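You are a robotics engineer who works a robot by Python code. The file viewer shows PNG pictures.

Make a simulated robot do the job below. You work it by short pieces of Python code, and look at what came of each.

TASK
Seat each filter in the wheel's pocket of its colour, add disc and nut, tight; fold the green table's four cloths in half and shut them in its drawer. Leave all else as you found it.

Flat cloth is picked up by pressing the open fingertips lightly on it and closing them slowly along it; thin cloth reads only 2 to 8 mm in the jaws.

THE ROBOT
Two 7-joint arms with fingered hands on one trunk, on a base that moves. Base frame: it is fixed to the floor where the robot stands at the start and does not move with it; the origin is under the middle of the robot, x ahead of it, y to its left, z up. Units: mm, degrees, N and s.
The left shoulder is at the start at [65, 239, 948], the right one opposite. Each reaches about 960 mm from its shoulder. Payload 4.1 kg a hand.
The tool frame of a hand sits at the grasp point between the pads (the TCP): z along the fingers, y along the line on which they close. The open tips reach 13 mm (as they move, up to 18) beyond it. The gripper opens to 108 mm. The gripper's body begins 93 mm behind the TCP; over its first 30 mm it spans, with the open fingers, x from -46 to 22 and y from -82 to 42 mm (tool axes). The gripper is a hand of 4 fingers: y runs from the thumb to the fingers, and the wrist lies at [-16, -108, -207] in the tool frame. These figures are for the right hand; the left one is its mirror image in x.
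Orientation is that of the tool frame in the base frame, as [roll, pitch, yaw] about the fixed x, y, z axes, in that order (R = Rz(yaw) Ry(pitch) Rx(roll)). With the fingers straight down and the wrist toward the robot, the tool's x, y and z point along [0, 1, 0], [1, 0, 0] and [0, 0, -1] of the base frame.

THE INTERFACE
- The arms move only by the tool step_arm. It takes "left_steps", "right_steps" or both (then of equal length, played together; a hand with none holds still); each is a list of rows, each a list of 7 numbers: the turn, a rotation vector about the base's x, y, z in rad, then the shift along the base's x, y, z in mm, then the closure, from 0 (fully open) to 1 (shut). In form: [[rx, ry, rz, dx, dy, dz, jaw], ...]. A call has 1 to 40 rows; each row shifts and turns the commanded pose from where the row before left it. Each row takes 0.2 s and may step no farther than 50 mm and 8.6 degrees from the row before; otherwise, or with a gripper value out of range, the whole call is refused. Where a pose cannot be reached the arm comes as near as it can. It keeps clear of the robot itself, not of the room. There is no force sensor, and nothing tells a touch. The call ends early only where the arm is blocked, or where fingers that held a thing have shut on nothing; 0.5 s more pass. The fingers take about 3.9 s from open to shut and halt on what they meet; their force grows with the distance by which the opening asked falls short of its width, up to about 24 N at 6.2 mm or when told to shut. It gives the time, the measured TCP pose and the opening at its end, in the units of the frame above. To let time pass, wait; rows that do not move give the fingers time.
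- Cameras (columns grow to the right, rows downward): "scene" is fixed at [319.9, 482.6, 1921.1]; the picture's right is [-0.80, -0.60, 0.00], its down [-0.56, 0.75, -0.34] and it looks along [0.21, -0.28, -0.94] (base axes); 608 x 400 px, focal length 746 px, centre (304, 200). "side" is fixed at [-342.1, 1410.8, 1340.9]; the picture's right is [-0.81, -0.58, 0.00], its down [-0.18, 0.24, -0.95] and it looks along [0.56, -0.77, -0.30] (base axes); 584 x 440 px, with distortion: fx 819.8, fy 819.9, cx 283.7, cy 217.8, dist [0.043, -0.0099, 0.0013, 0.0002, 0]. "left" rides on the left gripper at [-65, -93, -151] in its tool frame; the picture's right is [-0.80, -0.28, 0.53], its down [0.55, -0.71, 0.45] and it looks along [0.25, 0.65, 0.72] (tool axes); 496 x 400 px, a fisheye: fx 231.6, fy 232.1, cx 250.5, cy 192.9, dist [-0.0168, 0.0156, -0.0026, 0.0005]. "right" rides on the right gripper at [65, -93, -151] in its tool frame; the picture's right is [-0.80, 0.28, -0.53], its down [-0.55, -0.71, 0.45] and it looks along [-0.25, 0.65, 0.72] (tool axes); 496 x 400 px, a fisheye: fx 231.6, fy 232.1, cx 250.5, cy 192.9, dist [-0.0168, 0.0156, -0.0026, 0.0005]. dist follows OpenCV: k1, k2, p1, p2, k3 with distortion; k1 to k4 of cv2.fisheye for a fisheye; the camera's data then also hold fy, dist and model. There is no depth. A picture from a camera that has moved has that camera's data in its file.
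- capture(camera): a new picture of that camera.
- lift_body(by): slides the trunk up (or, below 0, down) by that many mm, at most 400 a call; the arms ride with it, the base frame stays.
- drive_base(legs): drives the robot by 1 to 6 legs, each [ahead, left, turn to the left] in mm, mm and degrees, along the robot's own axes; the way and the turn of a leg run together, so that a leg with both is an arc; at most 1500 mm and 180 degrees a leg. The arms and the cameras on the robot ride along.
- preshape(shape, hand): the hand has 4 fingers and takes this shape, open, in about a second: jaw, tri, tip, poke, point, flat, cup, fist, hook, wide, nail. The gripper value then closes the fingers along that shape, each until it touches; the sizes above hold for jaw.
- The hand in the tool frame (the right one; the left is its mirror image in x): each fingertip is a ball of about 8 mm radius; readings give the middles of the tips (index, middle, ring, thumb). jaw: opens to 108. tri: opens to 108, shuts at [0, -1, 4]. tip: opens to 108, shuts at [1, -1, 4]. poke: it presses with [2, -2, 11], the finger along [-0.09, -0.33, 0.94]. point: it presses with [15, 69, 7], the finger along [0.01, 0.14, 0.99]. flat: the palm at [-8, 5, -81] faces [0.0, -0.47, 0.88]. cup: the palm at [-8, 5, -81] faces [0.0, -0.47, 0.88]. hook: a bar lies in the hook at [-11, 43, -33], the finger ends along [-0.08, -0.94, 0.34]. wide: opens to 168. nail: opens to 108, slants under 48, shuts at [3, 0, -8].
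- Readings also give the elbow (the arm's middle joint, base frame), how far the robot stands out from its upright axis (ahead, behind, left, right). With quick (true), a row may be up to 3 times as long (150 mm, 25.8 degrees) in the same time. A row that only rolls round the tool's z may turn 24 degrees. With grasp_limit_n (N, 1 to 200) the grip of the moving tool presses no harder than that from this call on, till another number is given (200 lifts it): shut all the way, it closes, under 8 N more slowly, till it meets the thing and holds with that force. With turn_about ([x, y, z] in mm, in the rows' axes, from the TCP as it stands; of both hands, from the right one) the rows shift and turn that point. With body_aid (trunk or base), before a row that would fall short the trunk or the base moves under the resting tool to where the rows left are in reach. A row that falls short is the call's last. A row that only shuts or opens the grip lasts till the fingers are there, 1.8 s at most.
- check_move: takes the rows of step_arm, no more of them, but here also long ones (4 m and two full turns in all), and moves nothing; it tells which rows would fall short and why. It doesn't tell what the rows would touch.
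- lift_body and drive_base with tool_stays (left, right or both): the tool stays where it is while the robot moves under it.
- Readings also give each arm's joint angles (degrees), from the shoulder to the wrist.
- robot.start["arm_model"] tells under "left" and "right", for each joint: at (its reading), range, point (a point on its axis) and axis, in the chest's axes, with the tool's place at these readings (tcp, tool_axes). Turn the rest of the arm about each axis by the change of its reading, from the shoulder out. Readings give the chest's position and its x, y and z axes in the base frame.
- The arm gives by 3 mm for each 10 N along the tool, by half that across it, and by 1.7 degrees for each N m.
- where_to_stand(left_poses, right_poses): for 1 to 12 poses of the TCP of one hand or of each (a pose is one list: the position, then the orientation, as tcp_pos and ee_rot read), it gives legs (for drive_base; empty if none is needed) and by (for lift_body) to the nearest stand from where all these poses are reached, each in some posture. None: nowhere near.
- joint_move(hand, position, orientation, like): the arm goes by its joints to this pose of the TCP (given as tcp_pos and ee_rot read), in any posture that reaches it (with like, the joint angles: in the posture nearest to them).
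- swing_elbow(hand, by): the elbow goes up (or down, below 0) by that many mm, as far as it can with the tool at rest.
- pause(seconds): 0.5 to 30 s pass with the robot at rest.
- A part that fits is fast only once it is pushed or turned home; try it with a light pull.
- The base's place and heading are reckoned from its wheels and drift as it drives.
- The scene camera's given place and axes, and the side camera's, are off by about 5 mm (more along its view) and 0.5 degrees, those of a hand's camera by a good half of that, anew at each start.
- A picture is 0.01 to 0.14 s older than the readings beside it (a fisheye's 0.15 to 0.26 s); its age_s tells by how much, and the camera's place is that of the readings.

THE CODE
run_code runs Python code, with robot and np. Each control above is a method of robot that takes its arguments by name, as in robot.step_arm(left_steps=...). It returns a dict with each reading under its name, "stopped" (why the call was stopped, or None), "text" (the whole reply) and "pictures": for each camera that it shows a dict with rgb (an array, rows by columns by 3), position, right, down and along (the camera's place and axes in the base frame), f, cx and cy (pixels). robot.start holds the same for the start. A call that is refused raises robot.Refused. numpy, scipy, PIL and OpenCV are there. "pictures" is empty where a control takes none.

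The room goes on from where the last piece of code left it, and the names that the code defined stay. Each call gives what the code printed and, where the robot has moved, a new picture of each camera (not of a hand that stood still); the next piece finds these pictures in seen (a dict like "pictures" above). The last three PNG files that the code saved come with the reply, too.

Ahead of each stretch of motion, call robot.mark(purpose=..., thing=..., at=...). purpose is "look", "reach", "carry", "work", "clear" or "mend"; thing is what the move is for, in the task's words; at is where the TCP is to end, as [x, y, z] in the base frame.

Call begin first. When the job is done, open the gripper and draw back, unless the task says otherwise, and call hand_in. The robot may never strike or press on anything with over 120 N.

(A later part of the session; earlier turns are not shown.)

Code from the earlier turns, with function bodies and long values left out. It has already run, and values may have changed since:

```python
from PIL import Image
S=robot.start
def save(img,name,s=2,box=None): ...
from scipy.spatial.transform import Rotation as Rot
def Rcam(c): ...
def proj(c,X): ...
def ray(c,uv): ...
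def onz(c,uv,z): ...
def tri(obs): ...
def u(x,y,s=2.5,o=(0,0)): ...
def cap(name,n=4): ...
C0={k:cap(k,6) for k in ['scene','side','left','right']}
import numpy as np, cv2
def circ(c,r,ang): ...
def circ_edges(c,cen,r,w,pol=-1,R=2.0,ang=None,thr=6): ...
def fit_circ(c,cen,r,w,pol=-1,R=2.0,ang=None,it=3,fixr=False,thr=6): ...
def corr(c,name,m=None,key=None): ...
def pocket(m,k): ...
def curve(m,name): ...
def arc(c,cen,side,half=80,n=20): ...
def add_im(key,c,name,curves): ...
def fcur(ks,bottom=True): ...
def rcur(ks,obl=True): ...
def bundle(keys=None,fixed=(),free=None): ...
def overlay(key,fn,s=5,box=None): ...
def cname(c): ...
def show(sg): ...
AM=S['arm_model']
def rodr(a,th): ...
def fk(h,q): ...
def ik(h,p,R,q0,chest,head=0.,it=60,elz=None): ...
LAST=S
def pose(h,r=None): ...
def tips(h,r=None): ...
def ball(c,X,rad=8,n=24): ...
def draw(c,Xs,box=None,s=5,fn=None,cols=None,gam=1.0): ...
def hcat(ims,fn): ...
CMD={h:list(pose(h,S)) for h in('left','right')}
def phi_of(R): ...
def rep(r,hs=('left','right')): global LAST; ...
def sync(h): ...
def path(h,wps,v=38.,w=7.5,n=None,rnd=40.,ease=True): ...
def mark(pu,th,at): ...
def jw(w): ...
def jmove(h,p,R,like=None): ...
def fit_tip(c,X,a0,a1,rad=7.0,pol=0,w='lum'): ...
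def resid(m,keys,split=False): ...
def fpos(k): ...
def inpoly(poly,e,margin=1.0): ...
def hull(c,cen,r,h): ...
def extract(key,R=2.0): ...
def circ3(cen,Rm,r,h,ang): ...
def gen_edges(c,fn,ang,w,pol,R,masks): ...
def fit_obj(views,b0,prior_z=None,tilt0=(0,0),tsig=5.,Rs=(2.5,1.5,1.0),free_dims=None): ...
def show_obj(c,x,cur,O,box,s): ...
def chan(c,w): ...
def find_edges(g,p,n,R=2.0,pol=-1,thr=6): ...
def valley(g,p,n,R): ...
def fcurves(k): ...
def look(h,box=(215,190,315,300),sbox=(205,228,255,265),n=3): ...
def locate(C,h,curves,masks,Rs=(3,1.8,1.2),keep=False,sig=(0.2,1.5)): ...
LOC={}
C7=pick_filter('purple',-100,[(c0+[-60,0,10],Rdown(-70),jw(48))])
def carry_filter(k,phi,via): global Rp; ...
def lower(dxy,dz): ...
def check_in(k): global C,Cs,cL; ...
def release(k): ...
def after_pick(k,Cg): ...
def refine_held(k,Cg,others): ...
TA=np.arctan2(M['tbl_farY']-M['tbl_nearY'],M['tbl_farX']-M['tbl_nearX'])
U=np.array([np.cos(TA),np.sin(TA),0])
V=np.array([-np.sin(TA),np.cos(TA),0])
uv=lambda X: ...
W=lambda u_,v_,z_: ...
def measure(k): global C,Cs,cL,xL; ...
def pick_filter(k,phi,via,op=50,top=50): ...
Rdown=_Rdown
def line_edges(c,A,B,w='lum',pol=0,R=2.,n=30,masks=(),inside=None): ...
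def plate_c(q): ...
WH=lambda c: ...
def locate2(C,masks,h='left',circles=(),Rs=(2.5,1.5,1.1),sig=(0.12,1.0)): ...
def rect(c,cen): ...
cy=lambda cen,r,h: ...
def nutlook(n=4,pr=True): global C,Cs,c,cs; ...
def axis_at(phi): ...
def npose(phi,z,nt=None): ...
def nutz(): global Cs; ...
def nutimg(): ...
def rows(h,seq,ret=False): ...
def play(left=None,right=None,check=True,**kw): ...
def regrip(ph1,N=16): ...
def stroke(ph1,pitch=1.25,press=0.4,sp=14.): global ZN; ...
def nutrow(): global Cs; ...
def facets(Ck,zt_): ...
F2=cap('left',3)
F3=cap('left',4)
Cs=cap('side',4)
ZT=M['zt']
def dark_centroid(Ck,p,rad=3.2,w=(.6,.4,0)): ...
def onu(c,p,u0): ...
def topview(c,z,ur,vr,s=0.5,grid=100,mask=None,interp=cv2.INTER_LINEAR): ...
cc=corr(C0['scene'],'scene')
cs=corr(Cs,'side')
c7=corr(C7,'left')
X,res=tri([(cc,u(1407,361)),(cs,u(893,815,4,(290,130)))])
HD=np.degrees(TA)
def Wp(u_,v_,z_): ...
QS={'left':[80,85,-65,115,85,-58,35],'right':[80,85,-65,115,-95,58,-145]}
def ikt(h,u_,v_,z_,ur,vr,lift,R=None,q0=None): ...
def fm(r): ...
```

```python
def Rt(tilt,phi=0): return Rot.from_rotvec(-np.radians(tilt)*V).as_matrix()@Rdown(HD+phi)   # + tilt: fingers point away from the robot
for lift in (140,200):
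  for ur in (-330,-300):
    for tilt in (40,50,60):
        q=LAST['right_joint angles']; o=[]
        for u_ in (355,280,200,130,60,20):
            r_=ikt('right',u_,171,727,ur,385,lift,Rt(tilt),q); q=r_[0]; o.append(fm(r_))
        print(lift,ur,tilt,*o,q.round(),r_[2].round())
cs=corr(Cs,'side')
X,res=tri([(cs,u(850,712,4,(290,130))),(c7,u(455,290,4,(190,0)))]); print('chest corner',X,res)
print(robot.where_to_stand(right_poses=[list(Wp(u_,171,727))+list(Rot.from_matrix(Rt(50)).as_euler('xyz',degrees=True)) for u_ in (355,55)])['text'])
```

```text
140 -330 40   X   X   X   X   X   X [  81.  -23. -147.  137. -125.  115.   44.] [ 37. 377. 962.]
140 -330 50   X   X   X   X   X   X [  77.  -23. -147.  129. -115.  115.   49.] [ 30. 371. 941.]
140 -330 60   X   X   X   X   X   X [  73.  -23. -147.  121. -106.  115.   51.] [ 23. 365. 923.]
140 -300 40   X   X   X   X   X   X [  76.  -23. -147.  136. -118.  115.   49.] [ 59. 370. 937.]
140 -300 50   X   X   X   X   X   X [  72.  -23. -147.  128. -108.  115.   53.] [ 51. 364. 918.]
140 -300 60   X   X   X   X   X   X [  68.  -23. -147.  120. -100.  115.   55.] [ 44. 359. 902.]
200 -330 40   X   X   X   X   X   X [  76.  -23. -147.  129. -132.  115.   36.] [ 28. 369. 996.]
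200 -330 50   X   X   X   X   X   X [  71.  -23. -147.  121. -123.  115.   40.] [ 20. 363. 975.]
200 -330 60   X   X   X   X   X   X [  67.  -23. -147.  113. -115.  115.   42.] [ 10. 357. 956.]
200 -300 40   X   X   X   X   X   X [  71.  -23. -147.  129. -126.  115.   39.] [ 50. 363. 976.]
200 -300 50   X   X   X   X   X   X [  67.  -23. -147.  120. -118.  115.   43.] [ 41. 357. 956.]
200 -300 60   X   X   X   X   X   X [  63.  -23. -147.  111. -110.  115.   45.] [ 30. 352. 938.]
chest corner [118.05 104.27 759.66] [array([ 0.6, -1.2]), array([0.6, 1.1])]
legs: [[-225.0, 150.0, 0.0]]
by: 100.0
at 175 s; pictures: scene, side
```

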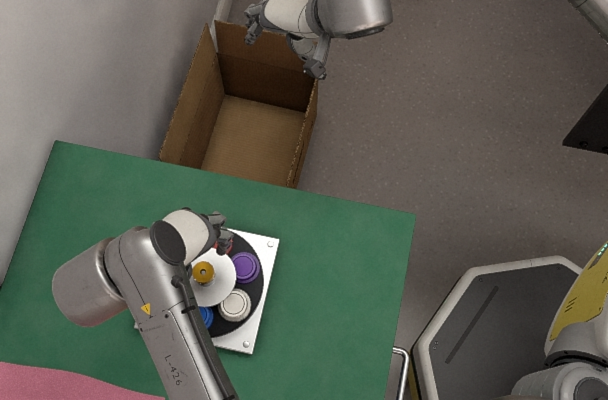

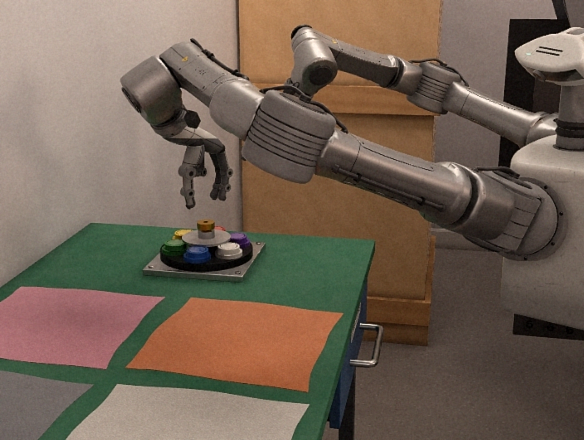

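```python
from scipy.spatial.transform import Slerp
def follow(h,q,poses,ur,vr,lift,p0=None,R0=None,step=40,pr=True):
    ch=Wp(ur+4,vr,946.5+lift); Rb=Rot.from_euler('z',HD,degrees=True).as_matrix()
    x,Rx,_,_=fk(h,q); p0=Rb@x+ch; R0=Rb@Rx; out=[]
    for p,R in poses:
        n=int(max(np.linalg.norm(p-p0)/step,np.degrees(Rot.from_matrix(R@R0.T).magnitude())/10,1))+1; sl=Slerp([0,1],Rot.from_matrix([R0,R])); worst=99; em=0
        for s in np.arange(1,n+1)/n:
            q,e,el,mg=ik(h,p0+(p-p0)*s,sl(s).as_matrix(),q,ch,HD,it=14); worst=min(worst,mg); em=max(em,e)
        p0,R0=p,R; out.append((worst,em))
        if pr: print('   ',uv(p).round(),'q',q.round(),'worst',round(worst),'err',round(em,1),'elb',uv(el).round())
    return q
qr=LAST['right_joint angles']
for lift,ur,tilt in ((140,-330,50),(200,-330,45)):
    print(lift,ur,tilt)
    follow('right',qr,[(Wp(250,171,900),Rt(30)),(Wp(355,171,727),Rt(tilt)),(Wp(200,171,727),Rt(tilt)),(Wp(55,171,727),Rt(tilt)),(Wp(50,171,900),Rt(tilt)),(Wp(535,290,900),Rt(0)),(Wp(535,290,833),Rt(0)),(Wp(535,290,975),Rt(0)),(Wp(350,76,850),Rt(0)),(Wp(190,76,705),Rt(0))],ur,385,lift)
```

```text
140 -330 50
    [250. 171. 900.] q [  84.   73.  -86.  138. -160.   77.  -79.] worst 4 err 0.0 elb [   2. -143. 1171.]
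    [355. 171. 727.] q [  96.   15. -147.  104. -164.   95.   -7.] worst 0 err 245.2 elb [ 145.  186. 1117.]
    [200. 171. 727.] q [  91.    7. -147.  124. -164.  115.    1.] worst 0 err 111.9 elb [ 137.  227. 1068.]
    [ 55. 171. 727.] q [  82.  -23. -147.  130. -122.  115.   44.] worst 0 err 256.2 elb [ 37. 378. 965.]
    [ 50. 171. 900.] q [ 100.  -23. -147.  144. -110.  115.   63.] worst 0 err 232.9 elb [  44.  407. 1059.]
    [535. 290. 900.] q [  93.   30.  -90.   38.  -92.   53. -148.] worst 0 err 149.0 elb [ 142.  107. 1144.]
    [535. 290. 833.] q [  88.   27.  -90.   36.  -95.   48. -147.] worst 25 err 0.0 elb [ 145.  112. 1105.]
    [535. 290. 975.] q [  97.   31.  -86.   36.  -92.   59. -152.] worst 20 err 0.0 elb [ 138.  110. 1177.]
    [350.  76. 850.] q [  85.   73.  -92.   93. -108.   46. -130.] worst 27 err 0.0 elb [   4. -141. 1172.]
    [190.  76. 705.] q [  58.   78.  -81.  120. -143.   52. -102.] worst 21 err 0.0 elb [ -56. -190. 1086.]
200 -330 45
    [250. 171. 900.] q [  76.   69.  -88.  137. -164.   78.  -76.] worst 0 err 46.2 elb [  15. -139. 1186.]
    [355. 171. 727.] q [  91.   13. -147.   97. -164.   89.   -6.] worst 0 err 212.2 elb [ 144.  188. 1137.]
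    [200. 171. 727.] q [  86.    8. -147.  117. -164.  115.   -2.] worst 0 err 83.2 elb [ 135.  213. 1095.]
    [ 55. 171. 727.] q [  77.  -23. -147.  126. -134.  115.   33.] worst 0 err 275.1 elb [  31.  372. 1004.]
    [ 50. 171. 900.] q [  95.  -23. -147.  144. -118.  115.   55.] worst 0 err 248.8 elb [  45.  399. 1093.]
    [535. 290. 900.] q [  89.   28.  -91.   36.  -93.   48. -147.] worst 0 err 148.4 elb [ 145.  111. 1171.]
    [535. 290. 833.] q [  83.   24.  -90.   32.  -96.   44. -148.] worst 24 err 0.0 elb [ 144.  124. 1128.]
    [535. 290. 975.] q [  93.   30.  -87.   38.  -93.   55. -149.] worst 23 err 0.0 elb [ 142.  106. 1208.]
    [350.  76. 850.] q [  81.   69.  -94.   92. -114.   42. -124.] worst 29 err 0.0 elb [  18. -134. 1208.]
    [190.  76. 705.] q [  49.   73.  -77.  115. -150.   51. -101.] worst 14 err 0.0 elb [ -55. -184. 1096.]
at 175 s; pictures: none, as the robot has not moved
```

```python
ql=LAST['left_joint angles']
for lift,ur,vr,tilt in ((140,-330,385,45),(140,-330,100,45),(140,-400,100,45)):
    print(lift,ur,vr,tilt)
    follow('left',ql,[(Wp(280,vr+200,1000),Rt(0,-30)),(Wp(280,171,820),Rt(tilt)),(Wp(355,171,727),Rt(tilt)),(Wp(200,171,727),Rt(tilt)),(Wp(55,171,727),Rt(tilt)),(Wp(20,171,780),Rt(tilt)),(Wp(150,250,900),Rt(20)),(Wp(535,vr+95,900),Rt(0)),(Wp(535,vr+95,833),Rt(0)),(Wp(535,vr+95,975),Rt(0)),(Wp(350,266,850),Rt(0)),(Wp(190,266,705),Rt(0))],ur,vr,lift)
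```

```text
140 -330 385 45
    [ 280.  585. 1000.] q [ 90.  78. -79. 126.  78. -55.  45.] worst 18 err 0.0 elb [ -24.  919. 1211.]
    [280. 171. 820.] q [ 55.  -4. -80.  81. -30. -93.  93.] worst 12 err 0.0 elb [ 45. 521. 860.]
    [355. 171. 727.] q [ 50.  -8. -77.  55. -38. -73. 104.] worst 15 err 0.0 elb [ 19. 498. 841.]
    [200. 171. 727.] q [ 30. -10. -77.  76. -55. -85.  90.] worst 13 err 0.0 elb [-75. 514. 765.]
    [ 55. 171. 727.] q [  5. -13. -80.  84. -78. -84.  82.] worst 10 err 0.0 elb [-222.  506.  723.]
    [ 20. 171. 780.] q [ -3. -16. -81.  91. -84. -82.  72.] worst 7 err 0.0 elb [-270.  488.  728.]
    [150. 250. 900.] q [  27.  -23.  -54.  111.  -44. -108.   40.] worst 0 err 0.0 elb [-106.  438.  784.]
    [535. 480. 900.] q [ 71.  18. -37.  57.  32. -78.  39.] worst 4 err 0.0 elb [ 132.  633. 1003.]
    [535. 480. 833.] q [ 67.  18. -42.  56.  32. -71.  42.] worst 40 err 0.0 elb [124. 639. 975.]
    [535. 480. 975.] q [ 80.  24. -46.  58.  44. -80.  43.] worst 35 err 0.0 elb [ 143.  650. 1068.]
    [350. 266. 850.] q [ 82.  19. -78.  90.  46. -84.  91.] worst 31 err 0.0 elb [ 143.  610. 1055.]
    [190. 266. 705.] q [ 71.  16. -94. 109.  30. -91. 115.] worst 24 err 0.0 elb [122. 616. 968.]
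140 -330 100 45
    [ 280.  300. 1000.] q [ 90.  78. -79. 126.  78. -55.  45.] worst 18 err 0.0 elb [ -24.  634. 1211.]
    [280. 171. 820.] q [ 40.  37. -75. 118. -35. -86.  92.] worst 9 err 0.0 elb [  2. 516. 860.]
    [355. 171. 727.] q [ 32.  29. -65.  94. -44. -64.  96.] worst 34 err 0.0 elb [-31. 478. 806.]
    [200. 171. 727.] q [ 11.  26. -62. 113. -58. -68.  83.] worst 31 err 0.0 elb [-169.  481.  742.]
    [ 55. 171. 727.] q [-11.  25. -65. 123. -77. -66.  80.] worst 21 err 0.0 elb [-320.  475.  734.]
    [ 20. 171. 780.] q [-16.  23. -67. 132. -79. -66.  70.] worst 12 err 0.0 elb [-358.  457.  735.]
    [150. 250. 900.] q [  18.  -11.  -24.  144.  -28. -111.    6.] worst 0 err 49.7 elb [-123.  248.  738.]
    [535. 195. 900.] q [ 69.  11. -23.  55.  20. -81.  32.] worst 3 err 0.0 elb [127. 315. 985.]
    [535. 195. 833.] q [ 65.  12. -29.  53.  21. -74.  35.] worst 34 err 0.0 elb [117. 324. 956.]
    [535. 195. 975.] q [ 77.  18. -34.  56.  33. -84.  37.] worst 31 err 0.0 elb [ 142.  339. 1045.]
    [350. 266. 850.] q [ 56.  49. -55. 113.  40. -85.  69.] worst 25 err 0.0 elb [ 51. 556. 983.]
    [190. 266. 705.] q [ 40.  54. -74. 131.  15. -82.  89.] worst 13 err 0.0 elb [-28. 603. 923.]
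140 -400 100 45
    [ 280.  300. 1000.] q [ 90.  71. -79. 112.  82. -54.  37.] worst 26 err 0.0 elb [ -55.  605. 1202.]
    [280. 171. 820.] q [ 45.  36. -72. 108. -30. -77.  94.] worst 21 err 0.0 elb [-46. 505. 877.]
    [355. 171. 727.] q [ 39.  27. -65.  81. -41. -57. 100.] worst 44 err 0.0 elb [-64. 456. 828.]
    [200. 171. 727.] q [ 19.  27. -60. 105. -52. -66.  86.] worst 39 err 0.0 elb [-183.  477.  759.]
    [ 55. 171. 727.] q [ -2.  24. -61. 119. -68. -66.  79.] worst 25 err 0.0 elb [-326.  471.  727.]
    [ 20. 171. 780.] q [ -7.  21. -61. 129. -69. -67.  67.] worst 15 err 0.0 elb [-362.  449.  721.]
    [150. 250. 900.] q [  24.    3.  -23.  138.  -15. -107.   22.] worst 3 err 0.0 elb [-141.  333.  750.]
    [535. 195. 900.] q [ 91.   7. -74.  10.  75. -53.  25.] worst 8 err 20.2 elb [  64.  235. 1097.]
    [535. 195. 833.] q [ 87.   6. -93.  10.  94. -47.  26.] worst 8 err 34.1 elb [  61.  238. 1054.]
    [535. 195. 975.] q [ 97.   9. -87.  10.  93. -57.  23.] worst 8 err 29.1 elb [  64.  236. 1133.]
    [350. 266. 850.] q [ 142.  -23.  -81.    2.   94.  -65. -172.] worst 0 err 1341.1 elb [-153.    2. 1253.]
    [190. 266. 705.] q [ 169.  -23.  -90.    2.   92. -113. -172.] worst 0 err 1406.9 elb [-275.  -14. 1304.]
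at 175 s; pictures: none, as the robot has not moved
```

```python
import inspect
cs=corr(cap('side',6),'side'); cc=corr(cap('scene',6),'scene')
draw(cs,[],s=2,fn='side.png'); draw(cc,[],s=2,fn='scene.png')
Image.fromarray(topview(cs,ZT,(300,1020),(150,950),s=1.2)).save('tv.png')
print(QS)
```

```text
{'left': [80, 85, -65, 115, 85, -58, 35], 'right': [80, 85, -65, 115, -95, 58, -145]}
at 175 s; pictures: side.png, scene.png, tv.png
```

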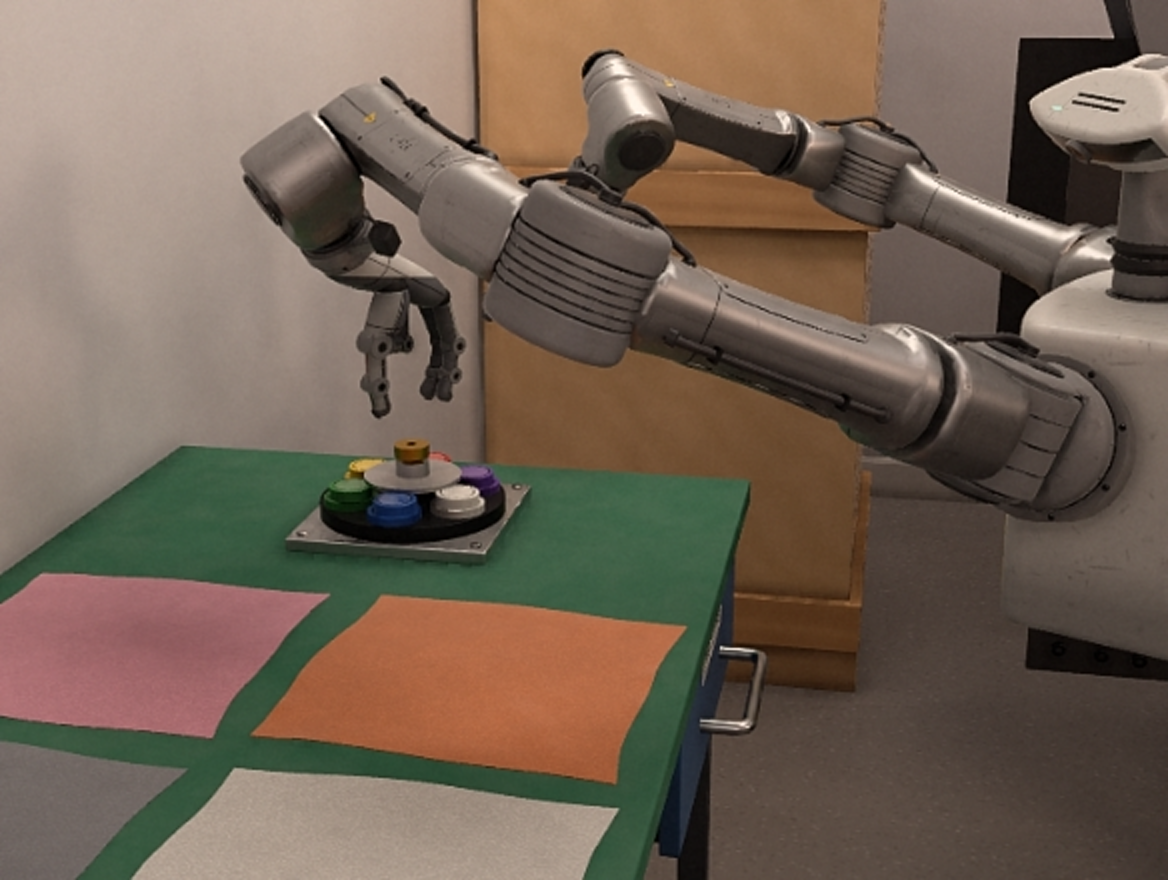

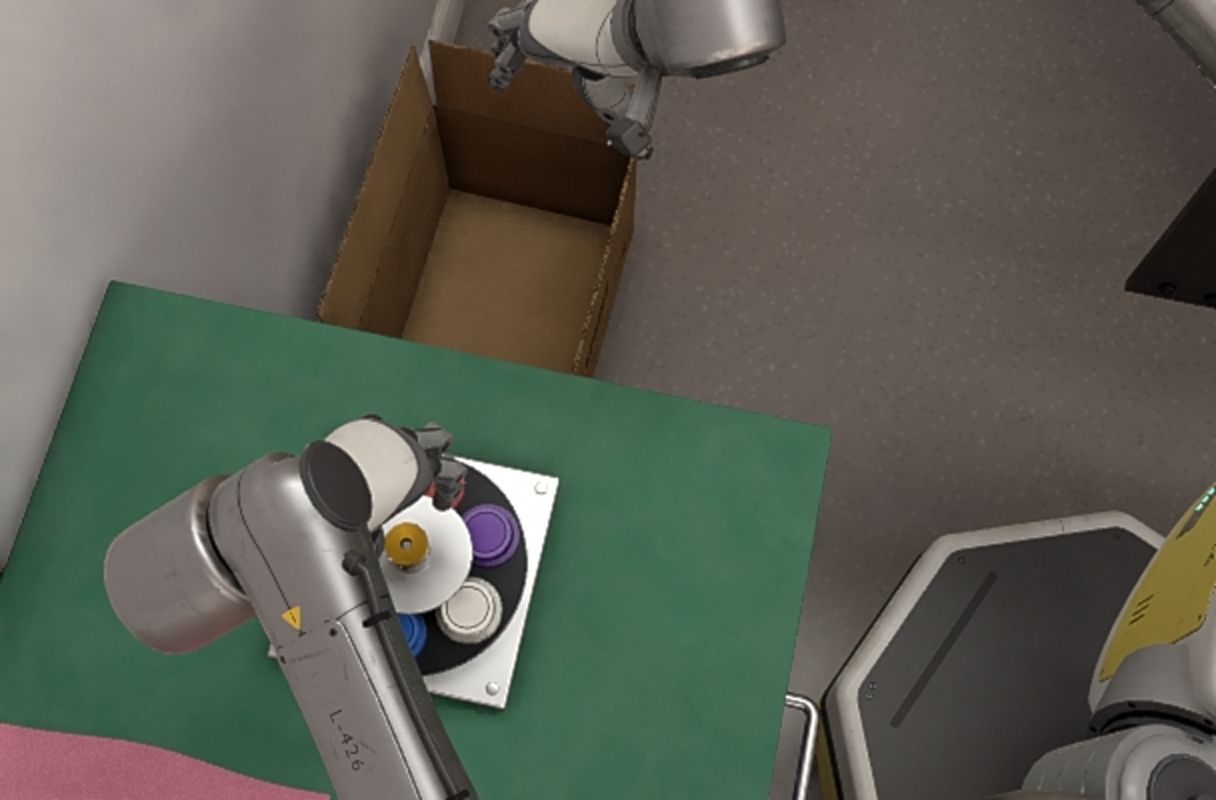

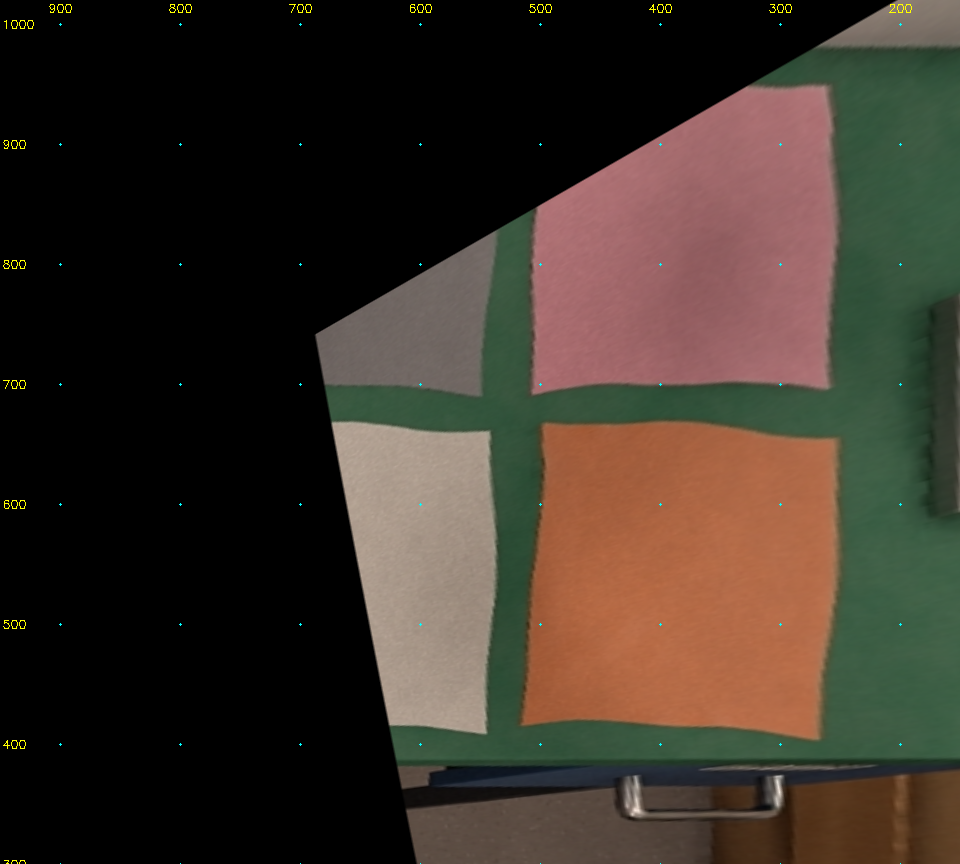

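```python
qL=np.array(LAST['left_joint angles']); qR=np.array(LAST['right_joint angles'])
print(AM['left']['range'],AM['right']['range'])
for (ur,vr,lift) in [(-330,100,140),(-380,100,140),(-380,200,140),(-380,300,140),(-380,385,140)]:
    print(ur,vr,lift)
    T=55
    Rh=Rt(T); zt=Rh[:,2]; B=Wp(355,171,727)+8*zt
    follow('left',qL,[(Wp(290,(vr+353+171)/2,950),Rt(20,-30)),(B-70*zt,Rh),(B,Rh),(B-150*U,Rh),(B-300*U,Rh),(B-300*U-50*zt,Rh)],ur,vr,lift)
```

```text
[[-66.0, 170.0], [-23.0, 147.0], [-147.0, 147.0], [2.0, 144.0], [-164.0, 164.0], [-115.0, 115.0], [-172.0, 172.0]] [[-66.0, 170.0], [-23.0, 147.0], [-147.0, 147.0], [2.0, 144.0], [-164.0, 164.0], [-115.0, 115.0], [-172.0, 172.0]]
-330 100 140
    [290. 312. 950.] q [ 68.  80. -74. 134.  33. -48.  62.] worst 10 err 0.0 elb [ -48.  665. 1134.]
    [304. 171. 763.] q [ 26.  29. -64. 100. -59. -67.  97.] worst 10 err 0.0 elb [-71. 487. 785.]
    [362. 171. 722.] q [ 27.  25. -59.  85. -63. -57. 105.] worst 48 err 0.0 elb [-60. 458. 778.]
    [212. 171. 722.] q [  8.  25. -58. 105. -74. -61.  95.] worst 39 err 0.0 elb [-186.  474.  736.]
    [ 62. 171. 722.] q [-10.  27. -64. 115. -90. -65.  94.] worst 29 err 0.0 elb [-311.  487.  737.]
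    [ 21. 171. 751.] q [-14.  28. -67. 122. -94. -66.  90.] worst 22 err 0.0 elb [-344.  489.  744.]
-380 100 140
    [290. 312. 950.] q [ 70.  75. -74. 125.  37. -46.  56.] worst 19 err 0.0 elb [ -72.  649. 1126.]
    [304. 171. 763.] q [ 29.  27. -60.  93. -57. -61.  98.] worst 19 err 0.0 elb [-101.  471.  789.]
    [362. 171. 722.] q [ 31.  22. -57.  76. -64. -52. 108.] worst 45 err 0.0 elb [-84. 439. 788.]
    [212. 171. 722.] q [ 12.  24. -55.  99. -71. -58.  96.] worst 45 err 0.0 elb [-203.  464.  740.]
    [ 62. 171. 722.] q [ -5.  25. -60. 113. -85. -62.  93.] worst 31 err 0.0 elb [-328.  478.  730.]
    [ 21. 171. 751.] q [-10.  26. -62. 120. -88. -62.  88.] worst 24 err 0.0 elb [-363.  478.  734.]
-380 200 140
    [290. 362. 950.] q [ 72.  69. -75. 125.  35. -52.  61.] worst 19 err 0.0 elb [ -37.  723. 1119.]
    [304. 171. 763.] q [ 35.  16. -67.  84. -56. -69.  98.] worst 19 err 0.0 elb [-64. 491. 791.]
    [362. 171. 722.] q [ 38.  12. -63.  67. -61. -59. 108.] worst 35 err 0.0 elb [-53. 462. 795.]
    [212. 171. 722.] q [ 19.  13. -63.  90. -71. -66.  94.] worst 35 err 0.0 elb [-162.  487.  734.]
    [ 62. 171. 722.] q [  1.  13. -68. 103. -86. -69.  89.] worst 35 err 0.0 elb [-290.  493.  708.]
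    [ 21. 171. 751.] q [ -5.  12. -70. 110. -89. -69.  83.] worst 34 err 0.0 elb [-330.  488.  707.]
-380 300 140
    [290. 412. 950.] q [ 74.  62. -75. 124.  34. -58.  63.] worst 19 err 0.0 elb [  -3.  790. 1107.]
    [304. 171. 763.] q [ 42.   3. -71.  71. -54. -73. 100.] worst 21 err 0.0 elb [-42. 500. 806.]
    [362. 171. 722.] q [ 45.  -1. -69.  52. -58. -64. 112.] worst 22 err 0.0 elb [-33. 469. 819.]
    [212. 171. 722.] q [ 27.   1. -69.  77. -68. -73.  97.] worst 24 err 0.0 elb [-125.  502.  749.]
    [ 62. 171. 722.] q [  7.  -0. -74.  90. -85. -76.  89.] worst 23 err 0.0 elb [-251.  506.  709.]
    [ 21. 171. 751.] q [  1.  -1. -75.  96. -89. -75.  83.] worst 22 err 0.0 elb [-294.  499.  705.]
-380 385 140
    [290. 454. 950.] q [ 75.  56. -75. 122.  33. -63.  65.] worst 19 err 0.0 elb [  23.  843. 1099.]
    [304. 171. 763.] q [ 49.  -8. -76.  54. -50. -75. 106.] worst 15 err 0.0 elb [-35. 499. 837.]
    [362. 171. 722.] q [ 54. -15. -78.  30. -50. -64. 121.] worst 8 err 0.0 elb [-37. 455. 861.]
    [212. 171. 722.] q [ 36.  -9. -76.  62. -62. -79. 102.] worst 11 err 0.0 elb [-97. 509. 783.]
    [ 62. 171. 722.] q [ 14. -11. -78.  75. -81. -82.  92.] worst 12 err 0.0 elb [-218.  515.  729.]
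    [ 21. 171. 751.] q [  7. -12. -79.  81. -87. -81.  86.] worst 11 err 0.0 elb [-262.  510.  723.]
at 175 s; pictures: none, as the robot has not moved
```

```python
RzH=Rot.from_euler('z',HD,degrees=True).as_matrix()
def emu(p,R,ur,vr,lift): return RzH.T@(np.array(p)-Wp(ur,vr,lift))+np.array([-1.4,-0.5,0]), RzH.T@R
def longrows(h,poses):
    p,R=CMD[h]; o=[]
    for p2,R2 in poses:
        if p2 is None: p2,R2=p,R
        o.append([float(x) for x in np.r_[np.round(Rot.from_matrix(R2@R.T).as_rotvec(),4),np.round(p2-p,1),0.5]]); p,R=p2,R2
    return o
def test(st,L=None,Rr=None):
    a={}
    if L: a['left_steps']=longrows('left',[emu(p,R,*st) if p is not None else (None,None) for p,R in L])
    if Rr: a['right_steps']=longrows('right',[emu(p,R,*st) if p is not None else (None,None) for p,R in Rr])
    try: return robot.check_move(**a)['text']
    except robot.Refused as e: return 'REF '+str(e)
R0=Rt(0)
for st in [(-350,130,140),(-330,220,140),(-300,280,140),(-330,300,140),(-270,300,140),(-330,300,60)]:
    T=50; Rh=Rt(T); zt=Rh[:,2]; B=Wp(355,171,727)+8*zt
    L=[(Wp(270,st[1]+270,900),Rt(20,-30)),(B-70*zt,Rh),(B,Rh),(B-150*U,Rh),(B-300*U,Rh),(B-300*U-50*zt,Rh),(Wp(150,st[1]+250,900),Rt(20)),(Wp(450,480,920),R0)]
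    print(st,test(st,L)[:600]); print()
```

```text
(-350, 130, 140) left hand would fall short: row 7, 8 (row 7: joint 4 at its end (1 is at the shoulder); short by 162.0 mm and 17.0 degrees; another posture of the arm reaches the last pose; with body_aid the robot looks for a place from which the rows are in reach)
left fingertips at the last pose, as now bent (base frame): [[832.0, 339.0, 776.0], [833.0, 359.0, 776.0], [790.0, 376.0, 840.0], [763.0, 352.0, 777.0]]

(-330, 220, 140) left hand would fall short: row 7, 8 (row 7: the arm would meet the robot's body; short by 289.0 mm and 24.0 degrees; another posture of the arm reaches the last pose; with body_aid the robot looks for a place from which the rows are in reach)
left fingertips at the last pose, as now bent (base frame): [[812.0, 249.0, 776.0], [813.0, 269.0, 776.0], [770.0, 286.0, 840.0], [743.0, 262.0, 777.0]]

(-300, 280, 140) left hand would fall short: row 7, 8 (row 7: the arm would meet the robot's body; short by 340.0 mm and 25.0 degrees; another posture of the arm reaches the last pose; with body_aid the robot looks for a place from which the rows are in reach)
left fingertips at the last pose, as now bent (base frame): [[782.0, 189.0, 776.0], [783.0, 209.0, 776.0], [740.0, 226.0, 840.0], [713.0, 202.0, 777.0]]

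(-330, 300, 140) left hand would fall short: row 7, 8 (row 7: the arm would meet the robot's body; short by 353.0 mm and 25.0 degrees; another posture of the arm reaches the last pose; with body_aid the robot looks for a place from which the rows are in reach)
left fingertips at the last pose, as now bent (base frame): [[812.0, 169.0, 776.0], [813.0, 189.0, 776.0], [770.0, 206.0, 840.0], [743.0, 182.0, 777.0]]

(-270, 300, 140) left hand would fall short: row 7, 8 (row 7: the arm would meet the robot's body; short by 355.0 mm and 25.0 degrees; another posture of the arm reaches the last pose; with body_aid the robot looks for a place from which the rows are in reach)
left fingertips at the last pose, as now bent (base frame): [[752.0, 169.0, 776.0], [753.0, 189.0, 776.0], [710.0, 206.0, 840.0], [683.0, 182.0, 777.0]]

(-330, 300, 60) left hand would fall short: row 6, 7, 8 (row 6: the arm would meet the robot's body; short by 47.0 mm and 0.0 degrees; another posture of the arm reaches the last pose; with body_aid the robot looks for a place from which the rows are in reach)
left fingertips at the last pose, as now bent (base frame): [[812.0, 169.0, 856.0], [813.0, 189.0, 856.0], [770.0, 206.0, 920.0], [743.0, 182.0, 857.0]]
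at 175 s; pictures: scene, side
```

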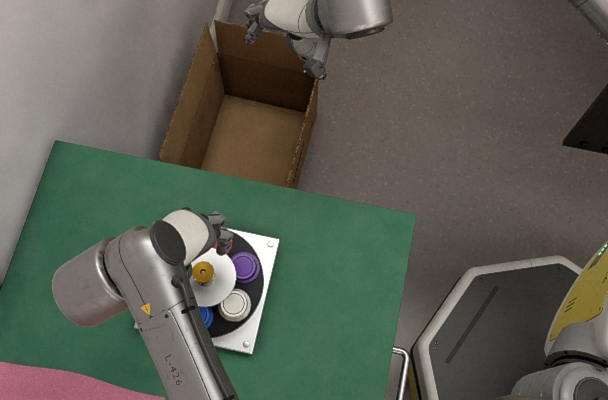

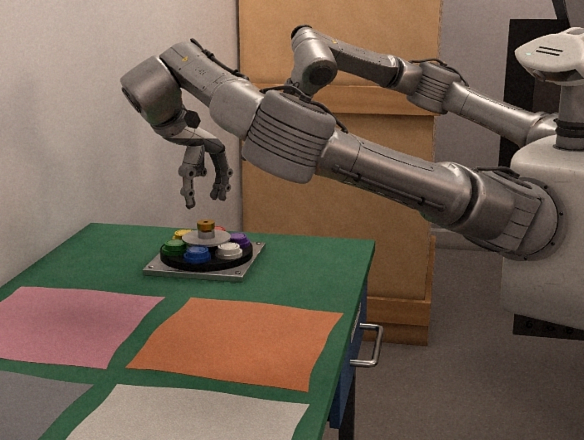

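```python
def tshort(t): return t.split('\n')[0][:330]
for st in [(-330,300,140),(-300,290,140),(-270,290,140)]:
    T=50; Rh=Rt(T); zt=Rh[:,2]; B=Wp(355,171,727)+8*zt
    L=[(Wp(270,st[1]+270,900),Rt(20,-30)),(B-70*zt,Rh),(B,Rh),(B-150*U,Rh),(B-300*U,Rh),(B-300*U-40*zt,Rh),(Wp(40,430,770),Rt(45)),(Wp(230,520,850),Rt(30)),(Wp(400,490,930),Rt(5)),(Wp(535,480,900),R0),(Wp(535,480,834),R0),(Wp(535,480,980),R0),(Wp(330,266,980),R0),(Wp(340,266,820),R0),(Wp(190,266,705),R0),(Wp(190,266,900),R0),(Wp(400,480,950),R0)]
    Rr=[(None,None)]*8+[(Wp(400,290,930),R0),(Wp(535,290,900),R0),(Wp(535,290,834),R0),(Wp(535,290,980),R0),(Wp(330,76,980),R0),(Wp(340,76,820),R0),(Wp(190,76,705),R0),(Wp(190,76,900),R0),(Wp(400,290,950),R0)]
    print(st,'\n L',tshort(test(st,L)),'\n R',tshort(test(st,None,Rr)),'\n B',test(st,L,Rr)[:700]); print()
st=(-300,290,140)
follow('left',qL,L,*st); print(); follow('right',qR,Rr[8:],*st);
```

```text
(-330, 300, 140) 
 L left hand would fall short: row 13, 14, 15, 16, 17 (row 13: the arm would meet the other arm; short by 148.0 mm and 0.0 degrees; another posture of the arm reaches the last pose; with body_aid the robot looks for a place from which the rows are in reach) 
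 R every row is in reach 
 B every row is in reach
left fingertips at the last pose, as now bent (base frame): [[762.0, 169.0, 806.0], [763.0, 189.0, 806.0], [720.0, 206.0, 870.0], [693.0, 182.0, 807.0]]
right fingertips at the last pose, as now bent (base frame): [[789.0, -2.0, 807.0], [790.0, -21.0, 807.0], [790.0, -39.0, 811.0], [667.0, -19.0, 809.0]]

(-300, 290, 140) 
 L left hand would fall short: row 8, 9, 10, 11, 12, 13, 14, 15, 16, 17 (row 8: the arm would meet the robot's body; short by 203.0 mm and 14.0 degrees; another posture of the arm reaches the last pose; with body_aid the robot looks for a place from which the rows are in reach) 
 R every row is in reach 
 B left hand would fall short: row 8, 9, 10, 11, 12, 13, 14, 15, 16, 17 (row 8: the arm would meet the robot's body; short by 203.0 mm and 14.0 degrees; another posture of the arm reaches the last pose; with body_aid the robot looks for a place from which the rows are in reach)
left fingertips at the last pose, as now bent (base frame): [[732.0, 179.0, 806.0], [733.0, 199.0, 806.0], [690.0, 216.0, 870.0], [663.0, 192.0, 807.0]]
right fingertips at the last pose, as now bent (base frame): [[759.0, 8.0, 807.0], [760.0, -11.0, 807.0], [760.0, -29.0, 811.0], [637.0, -9.0, 809.0]]

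(-270, 290, 140) 
 L left hand would fall short: row 8, 9, 10, 11, 12, 13, 14, 15, 16, 17 (row 8: the arm would meet the robot's body; short by 203.0 mm and 14.0 degrees; another posture of the arm reaches the last pose; with body_aid the robot looks for a place from which the rows are in reach) 
 R every row is in reach 
 B left hand would fall short: row 8, 9, 10, 11, 12, 13, 14, 15, 16, 17 (row 8: the arm would meet the robot's body; short by 203.0 mm and 14.0 degrees; another posture of the arm reaches the last pose; with body_aid the robot looks for a place from which the rows are in reach)
left fingertips at the last pose, as now bent (base frame): [[702.0, 179.0, 806.0], [703.0, 199.0, 806.0], [660.0, 216.0, 870.0], [633.0, 192.0, 807.0]]
right fingertips at the last pose, as now bent (base frame): [[729.0, 8.0, 807.0], [730.0, -11.0, 807.0], [730.0, -29.0, 811.0], [607.0, -9.0, 809.0]]

    [270. 560. 900.] q [ 54.  90. -73. 138.  20. -39.  66.] worst 6 err 0.0 elb [ -91.  888. 1130.]
    [308. 171. 767.] q [ 30.   2. -66.  86. -58. -75.  86.] worst 6 err 0.0 elb [-25. 498. 760.]
    [361. 171. 722.] q [ 33.   1. -64.  72. -59. -67.  96.] worst 24 err 0.0 elb [ -9. 488. 770.]
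    [211. 171. 722.] q [ 15.   1. -70.  89. -72. -74.  86.] worst 24 err 0.0 elb [-117.  499.  720.]
    [ 61. 171. 722.] q [ -5.   0. -77.  98. -90. -76.  83.] worst 23 err 0.0 elb [-253.  500.  705.]
    [ 30. 171. 748.] q [-10.  -0. -78. 102. -94. -74.  79.] worst 23 err 0.0 elb [-289.  494.  709.]
    [ 40. 430. 770.] q [-20.  37. -62. 136. -79. -63.  81.] worst 8 err 0.0 elb [-347.  729.  781.]
    [230. 520. 850.] q [  9.  39. -33. 143. -12. -80.  52.] worst 0 err 16.5 elb [-144.  753.  788.]
    [400. 490. 930.] q [ 55.  48. -41. 113.  40. -91.  59.] worst 4 err 0.0 elb [ 80. 747. 981.]
    [535. 480. 900.] q [ 71.  41. -58.  76.  51. -71.  50.] worst 30 err 0.0 elb [ 140.  674. 1046.]
    [535. 480. 834.] q [ 68.  39. -62.  75.  48. -65.  53.] worst 47 err 0.0 elb [ 135.  673. 1017.]
    [535. 480. 980.] q [ 81.  44. -62.  76.  61. -73.  50.] worst 42 err 0.0 elb [ 144.  676. 1112.]
    [330. 266. 980.] q [ 99.  40. -83. 114.  64. -82.  98.] worst 30 err 0.0 elb [ 152.  618. 1205.]
    [340. 266. 820.] q [ 84.  34. -91. 110.  45. -77. 103.] worst 30 err 0.0 elb [ 166.  611. 1094.]
    [190. 266. 705.] q [ 65.  29. -96. 124.  23. -94. 115.] worst 20 err 0.0 elb [135. 615. 957.]
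    [190. 266. 900.] q [ 95.  37. -89. 138.  55. -92. 123.] worst 6 err 0.0 elb [ 161.  609. 1173.]
    [400. 480. 950.] q [ 87.  63. -83. 113.  61. -67.  77.] worst 7 err 0.0 elb [  81.  766. 1175.]

    [400. 290. 930.] q [ 101.   37.  -88.   80. -107.   67. -109.] worst 33 err 0.0 elb [ 155.  -20. 1210.]
    [535. 290. 900.] q [  96.   23.  -89.   40.  -98.   56. -137.] worst 35 err 0.0 elb [ 174.   63. 1150.]
    [535. 290. 834.] q [  91.   20.  -91.   39.  -99.   52. -135.] worst 36 err 0.0 elb [ 176.   69. 1114.]
    [535. 290. 980.] q [ 101.   24.  -88.   38.  -94.   62. -141.] worst 31 err 0.0 elb [ 168.   66. 1190.]
    [330.  76. 980.] q [ 100.   72.  -89.  104. -102.   63. -120.] worst 37 err 0.0 elb [  36. -210. 1242.]
    [340.  76. 820.] q [  85.   65.  -91.  104. -121.   55. -108.] worst 39 err 0.0 elb [  74. -201. 1161.]
    [190.  76. 705.] q [  64.   66.  -86.  128. -148.   69.  -88.] worst 16 err 0.0 elb [  42. -236. 1064.]
    [190.  76. 900.] q [  84.   78.  -76.  133. -118.   73.  -99.] worst 10 err 0.0 elb [   6. -254. 1186.]
    [400. 290. 950.] q [ 104.   38.  -90.   80. -104.   66. -110.] worst 16 err 0.0 elb [ 151.  -18. 1227.]
at 175 s; pictures: scene, side
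```

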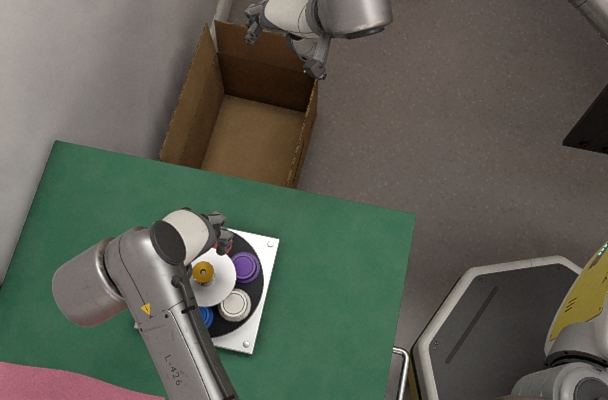

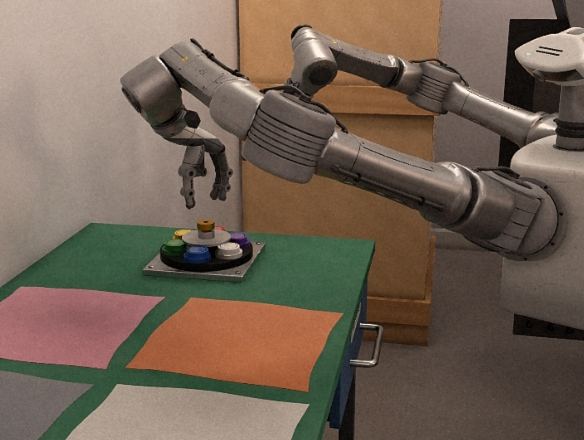

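```python
mark('reach','drawer handle',Wp(361,171,722))
r=robot.lift_body(by=140); LAST=r; print(r['text'][:300])
def leg_to(ur,vr,hd=HD):
    x,y,h=LAST['robot x, y, heading']; D=Wp(ur,vr,0)[:2]-np.array([x,y]); th=np.radians(hd-h); a=np.radians(h)+th/2
    d=np.array([[np.cos(a),np.sin(a)],[-np.sin(a),np.cos(a)]])@D/np.sinc(th/2/np.pi)
    return [round(float(d[0]),1),round(float(d[1]),1),round(float(hd-h),2)]
lg=leg_to(-332,300); print(lg)
r=robot.drive_base(legs=[lg]); LAST=r; print(r['text'])
sync('left'); sync('right')
x,y,h=r['robot x, y, heading']; print(uv(np.array([x,y,0])),h,uv(pose('left')[0]),uv(pose('right')[0]))
```

```text
t: 177.7
left_tcp_pos: [584.9, 354.0, 1079.2]
left_ee_rot: [-180.0, 0.3, 0.2]
left_gripper_width: 53.5
left_shape: tri
left_fingertips: [[-10.7, 34.4, 3.9], [10.1, 35.1, 4.2], [26.9, -7.8, -59.8], [2.7, -34.8, 3.5]]
left_joint angles: [107.1, 83.7, -89.9, 89.8, 145.4, -80.7, -62.6]
left_elbow: [264.
[-388.3, 226.6, 23.9]
t: 180.6
left_tcp_pos: [-37.4, 703.7, 1079.8]
left_ee_rot: [-179.9, 0.4, 24.3]
left_gripper_width: 53.5
left_shape: tri
left_fingertips: [[-10.7, 34.4, 3.9], [10.1, 35.1, 4.2], [26.9, -7.8, -59.8], [2.7, -34.8, 3.5]]
left_joint angles: [107.2, 83.5, -89.8, 89.7, 145.3, -80.7, -62.4]
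left_elbow: [-407.0, 742.0, 1266.0]
right_tcp_pos: [196.0, 441.7, 1072.1]
right_ee_rot: [-179.7, 0.1, 114.2]
right_gripper_width: 107.8
right_shape: jaw
right_fingertips: [[8.8, 61.2, 3.6], [-10.2, 62.1, 4.6], [-28.3, 62.3, -0.6], [-6.6, -61.5, 2.9]]
right_joint angles: [98.9, 35.5, -60.5, 75.8, -112.9, 89.8, -121.5]
right_elbow: [111.0, 56.0, 1209.0]
trunk travel left (down, up): [-594.0, 346.0]
robot x, y, heading: [-428.5, 143.1, 24.2]
stands out: [780.0, 290.0, 620.0, 380.0]
chest position: [-423.3, 146.2, 1087.0]
chest axes: [[0.9123, 0.4095, -0.0059], [-0.4095, 0.9123, -0.0004], [0.0052, 0.0028, 1.0]]
[-333.77  304.45    0.  ] 24.2 [ 250.94  658.5  1079.8 ] [ 358.16  324.4  1072.1 ]
at 181 s; pictures: scene, right, left, side
```

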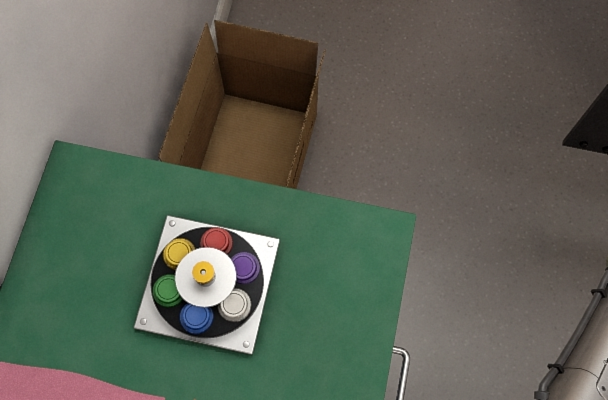

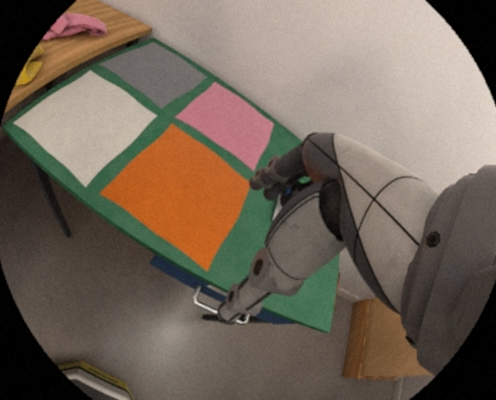

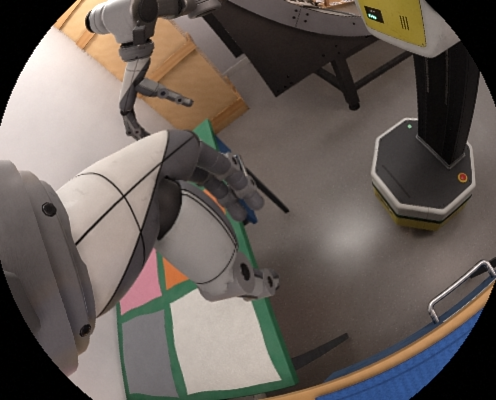

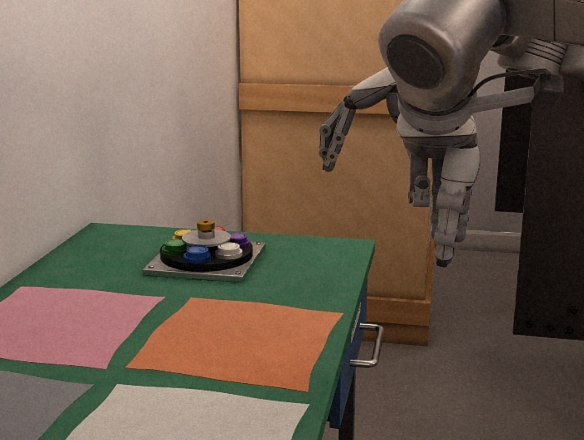

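```python
cl=corr(cap('left',6),'left'); cr=corr(cap('right',6),'right'); cs=corr(cap('side',4),'side')
L0,R0c=cl,cr
draw(cl,[],s=3,fn='l.png',gam=0.8); draw(cr,[],s=3,fn='r.png',gam=0.8)
hcat([topview(cl,ZT,(-500,1100),(-150,1350),s=0.5),topview(cr,ZT,(-500,1100),(-150,1350),s=0.5)],'tv.png')
print(uv(cl['position']),uv(cr['position']))
```

```text
[ 189.73  748.99 1229.69] [ 264.15  387.04 1223.64]
at 181 s; pictures: l.png, r.png, tv.png
```

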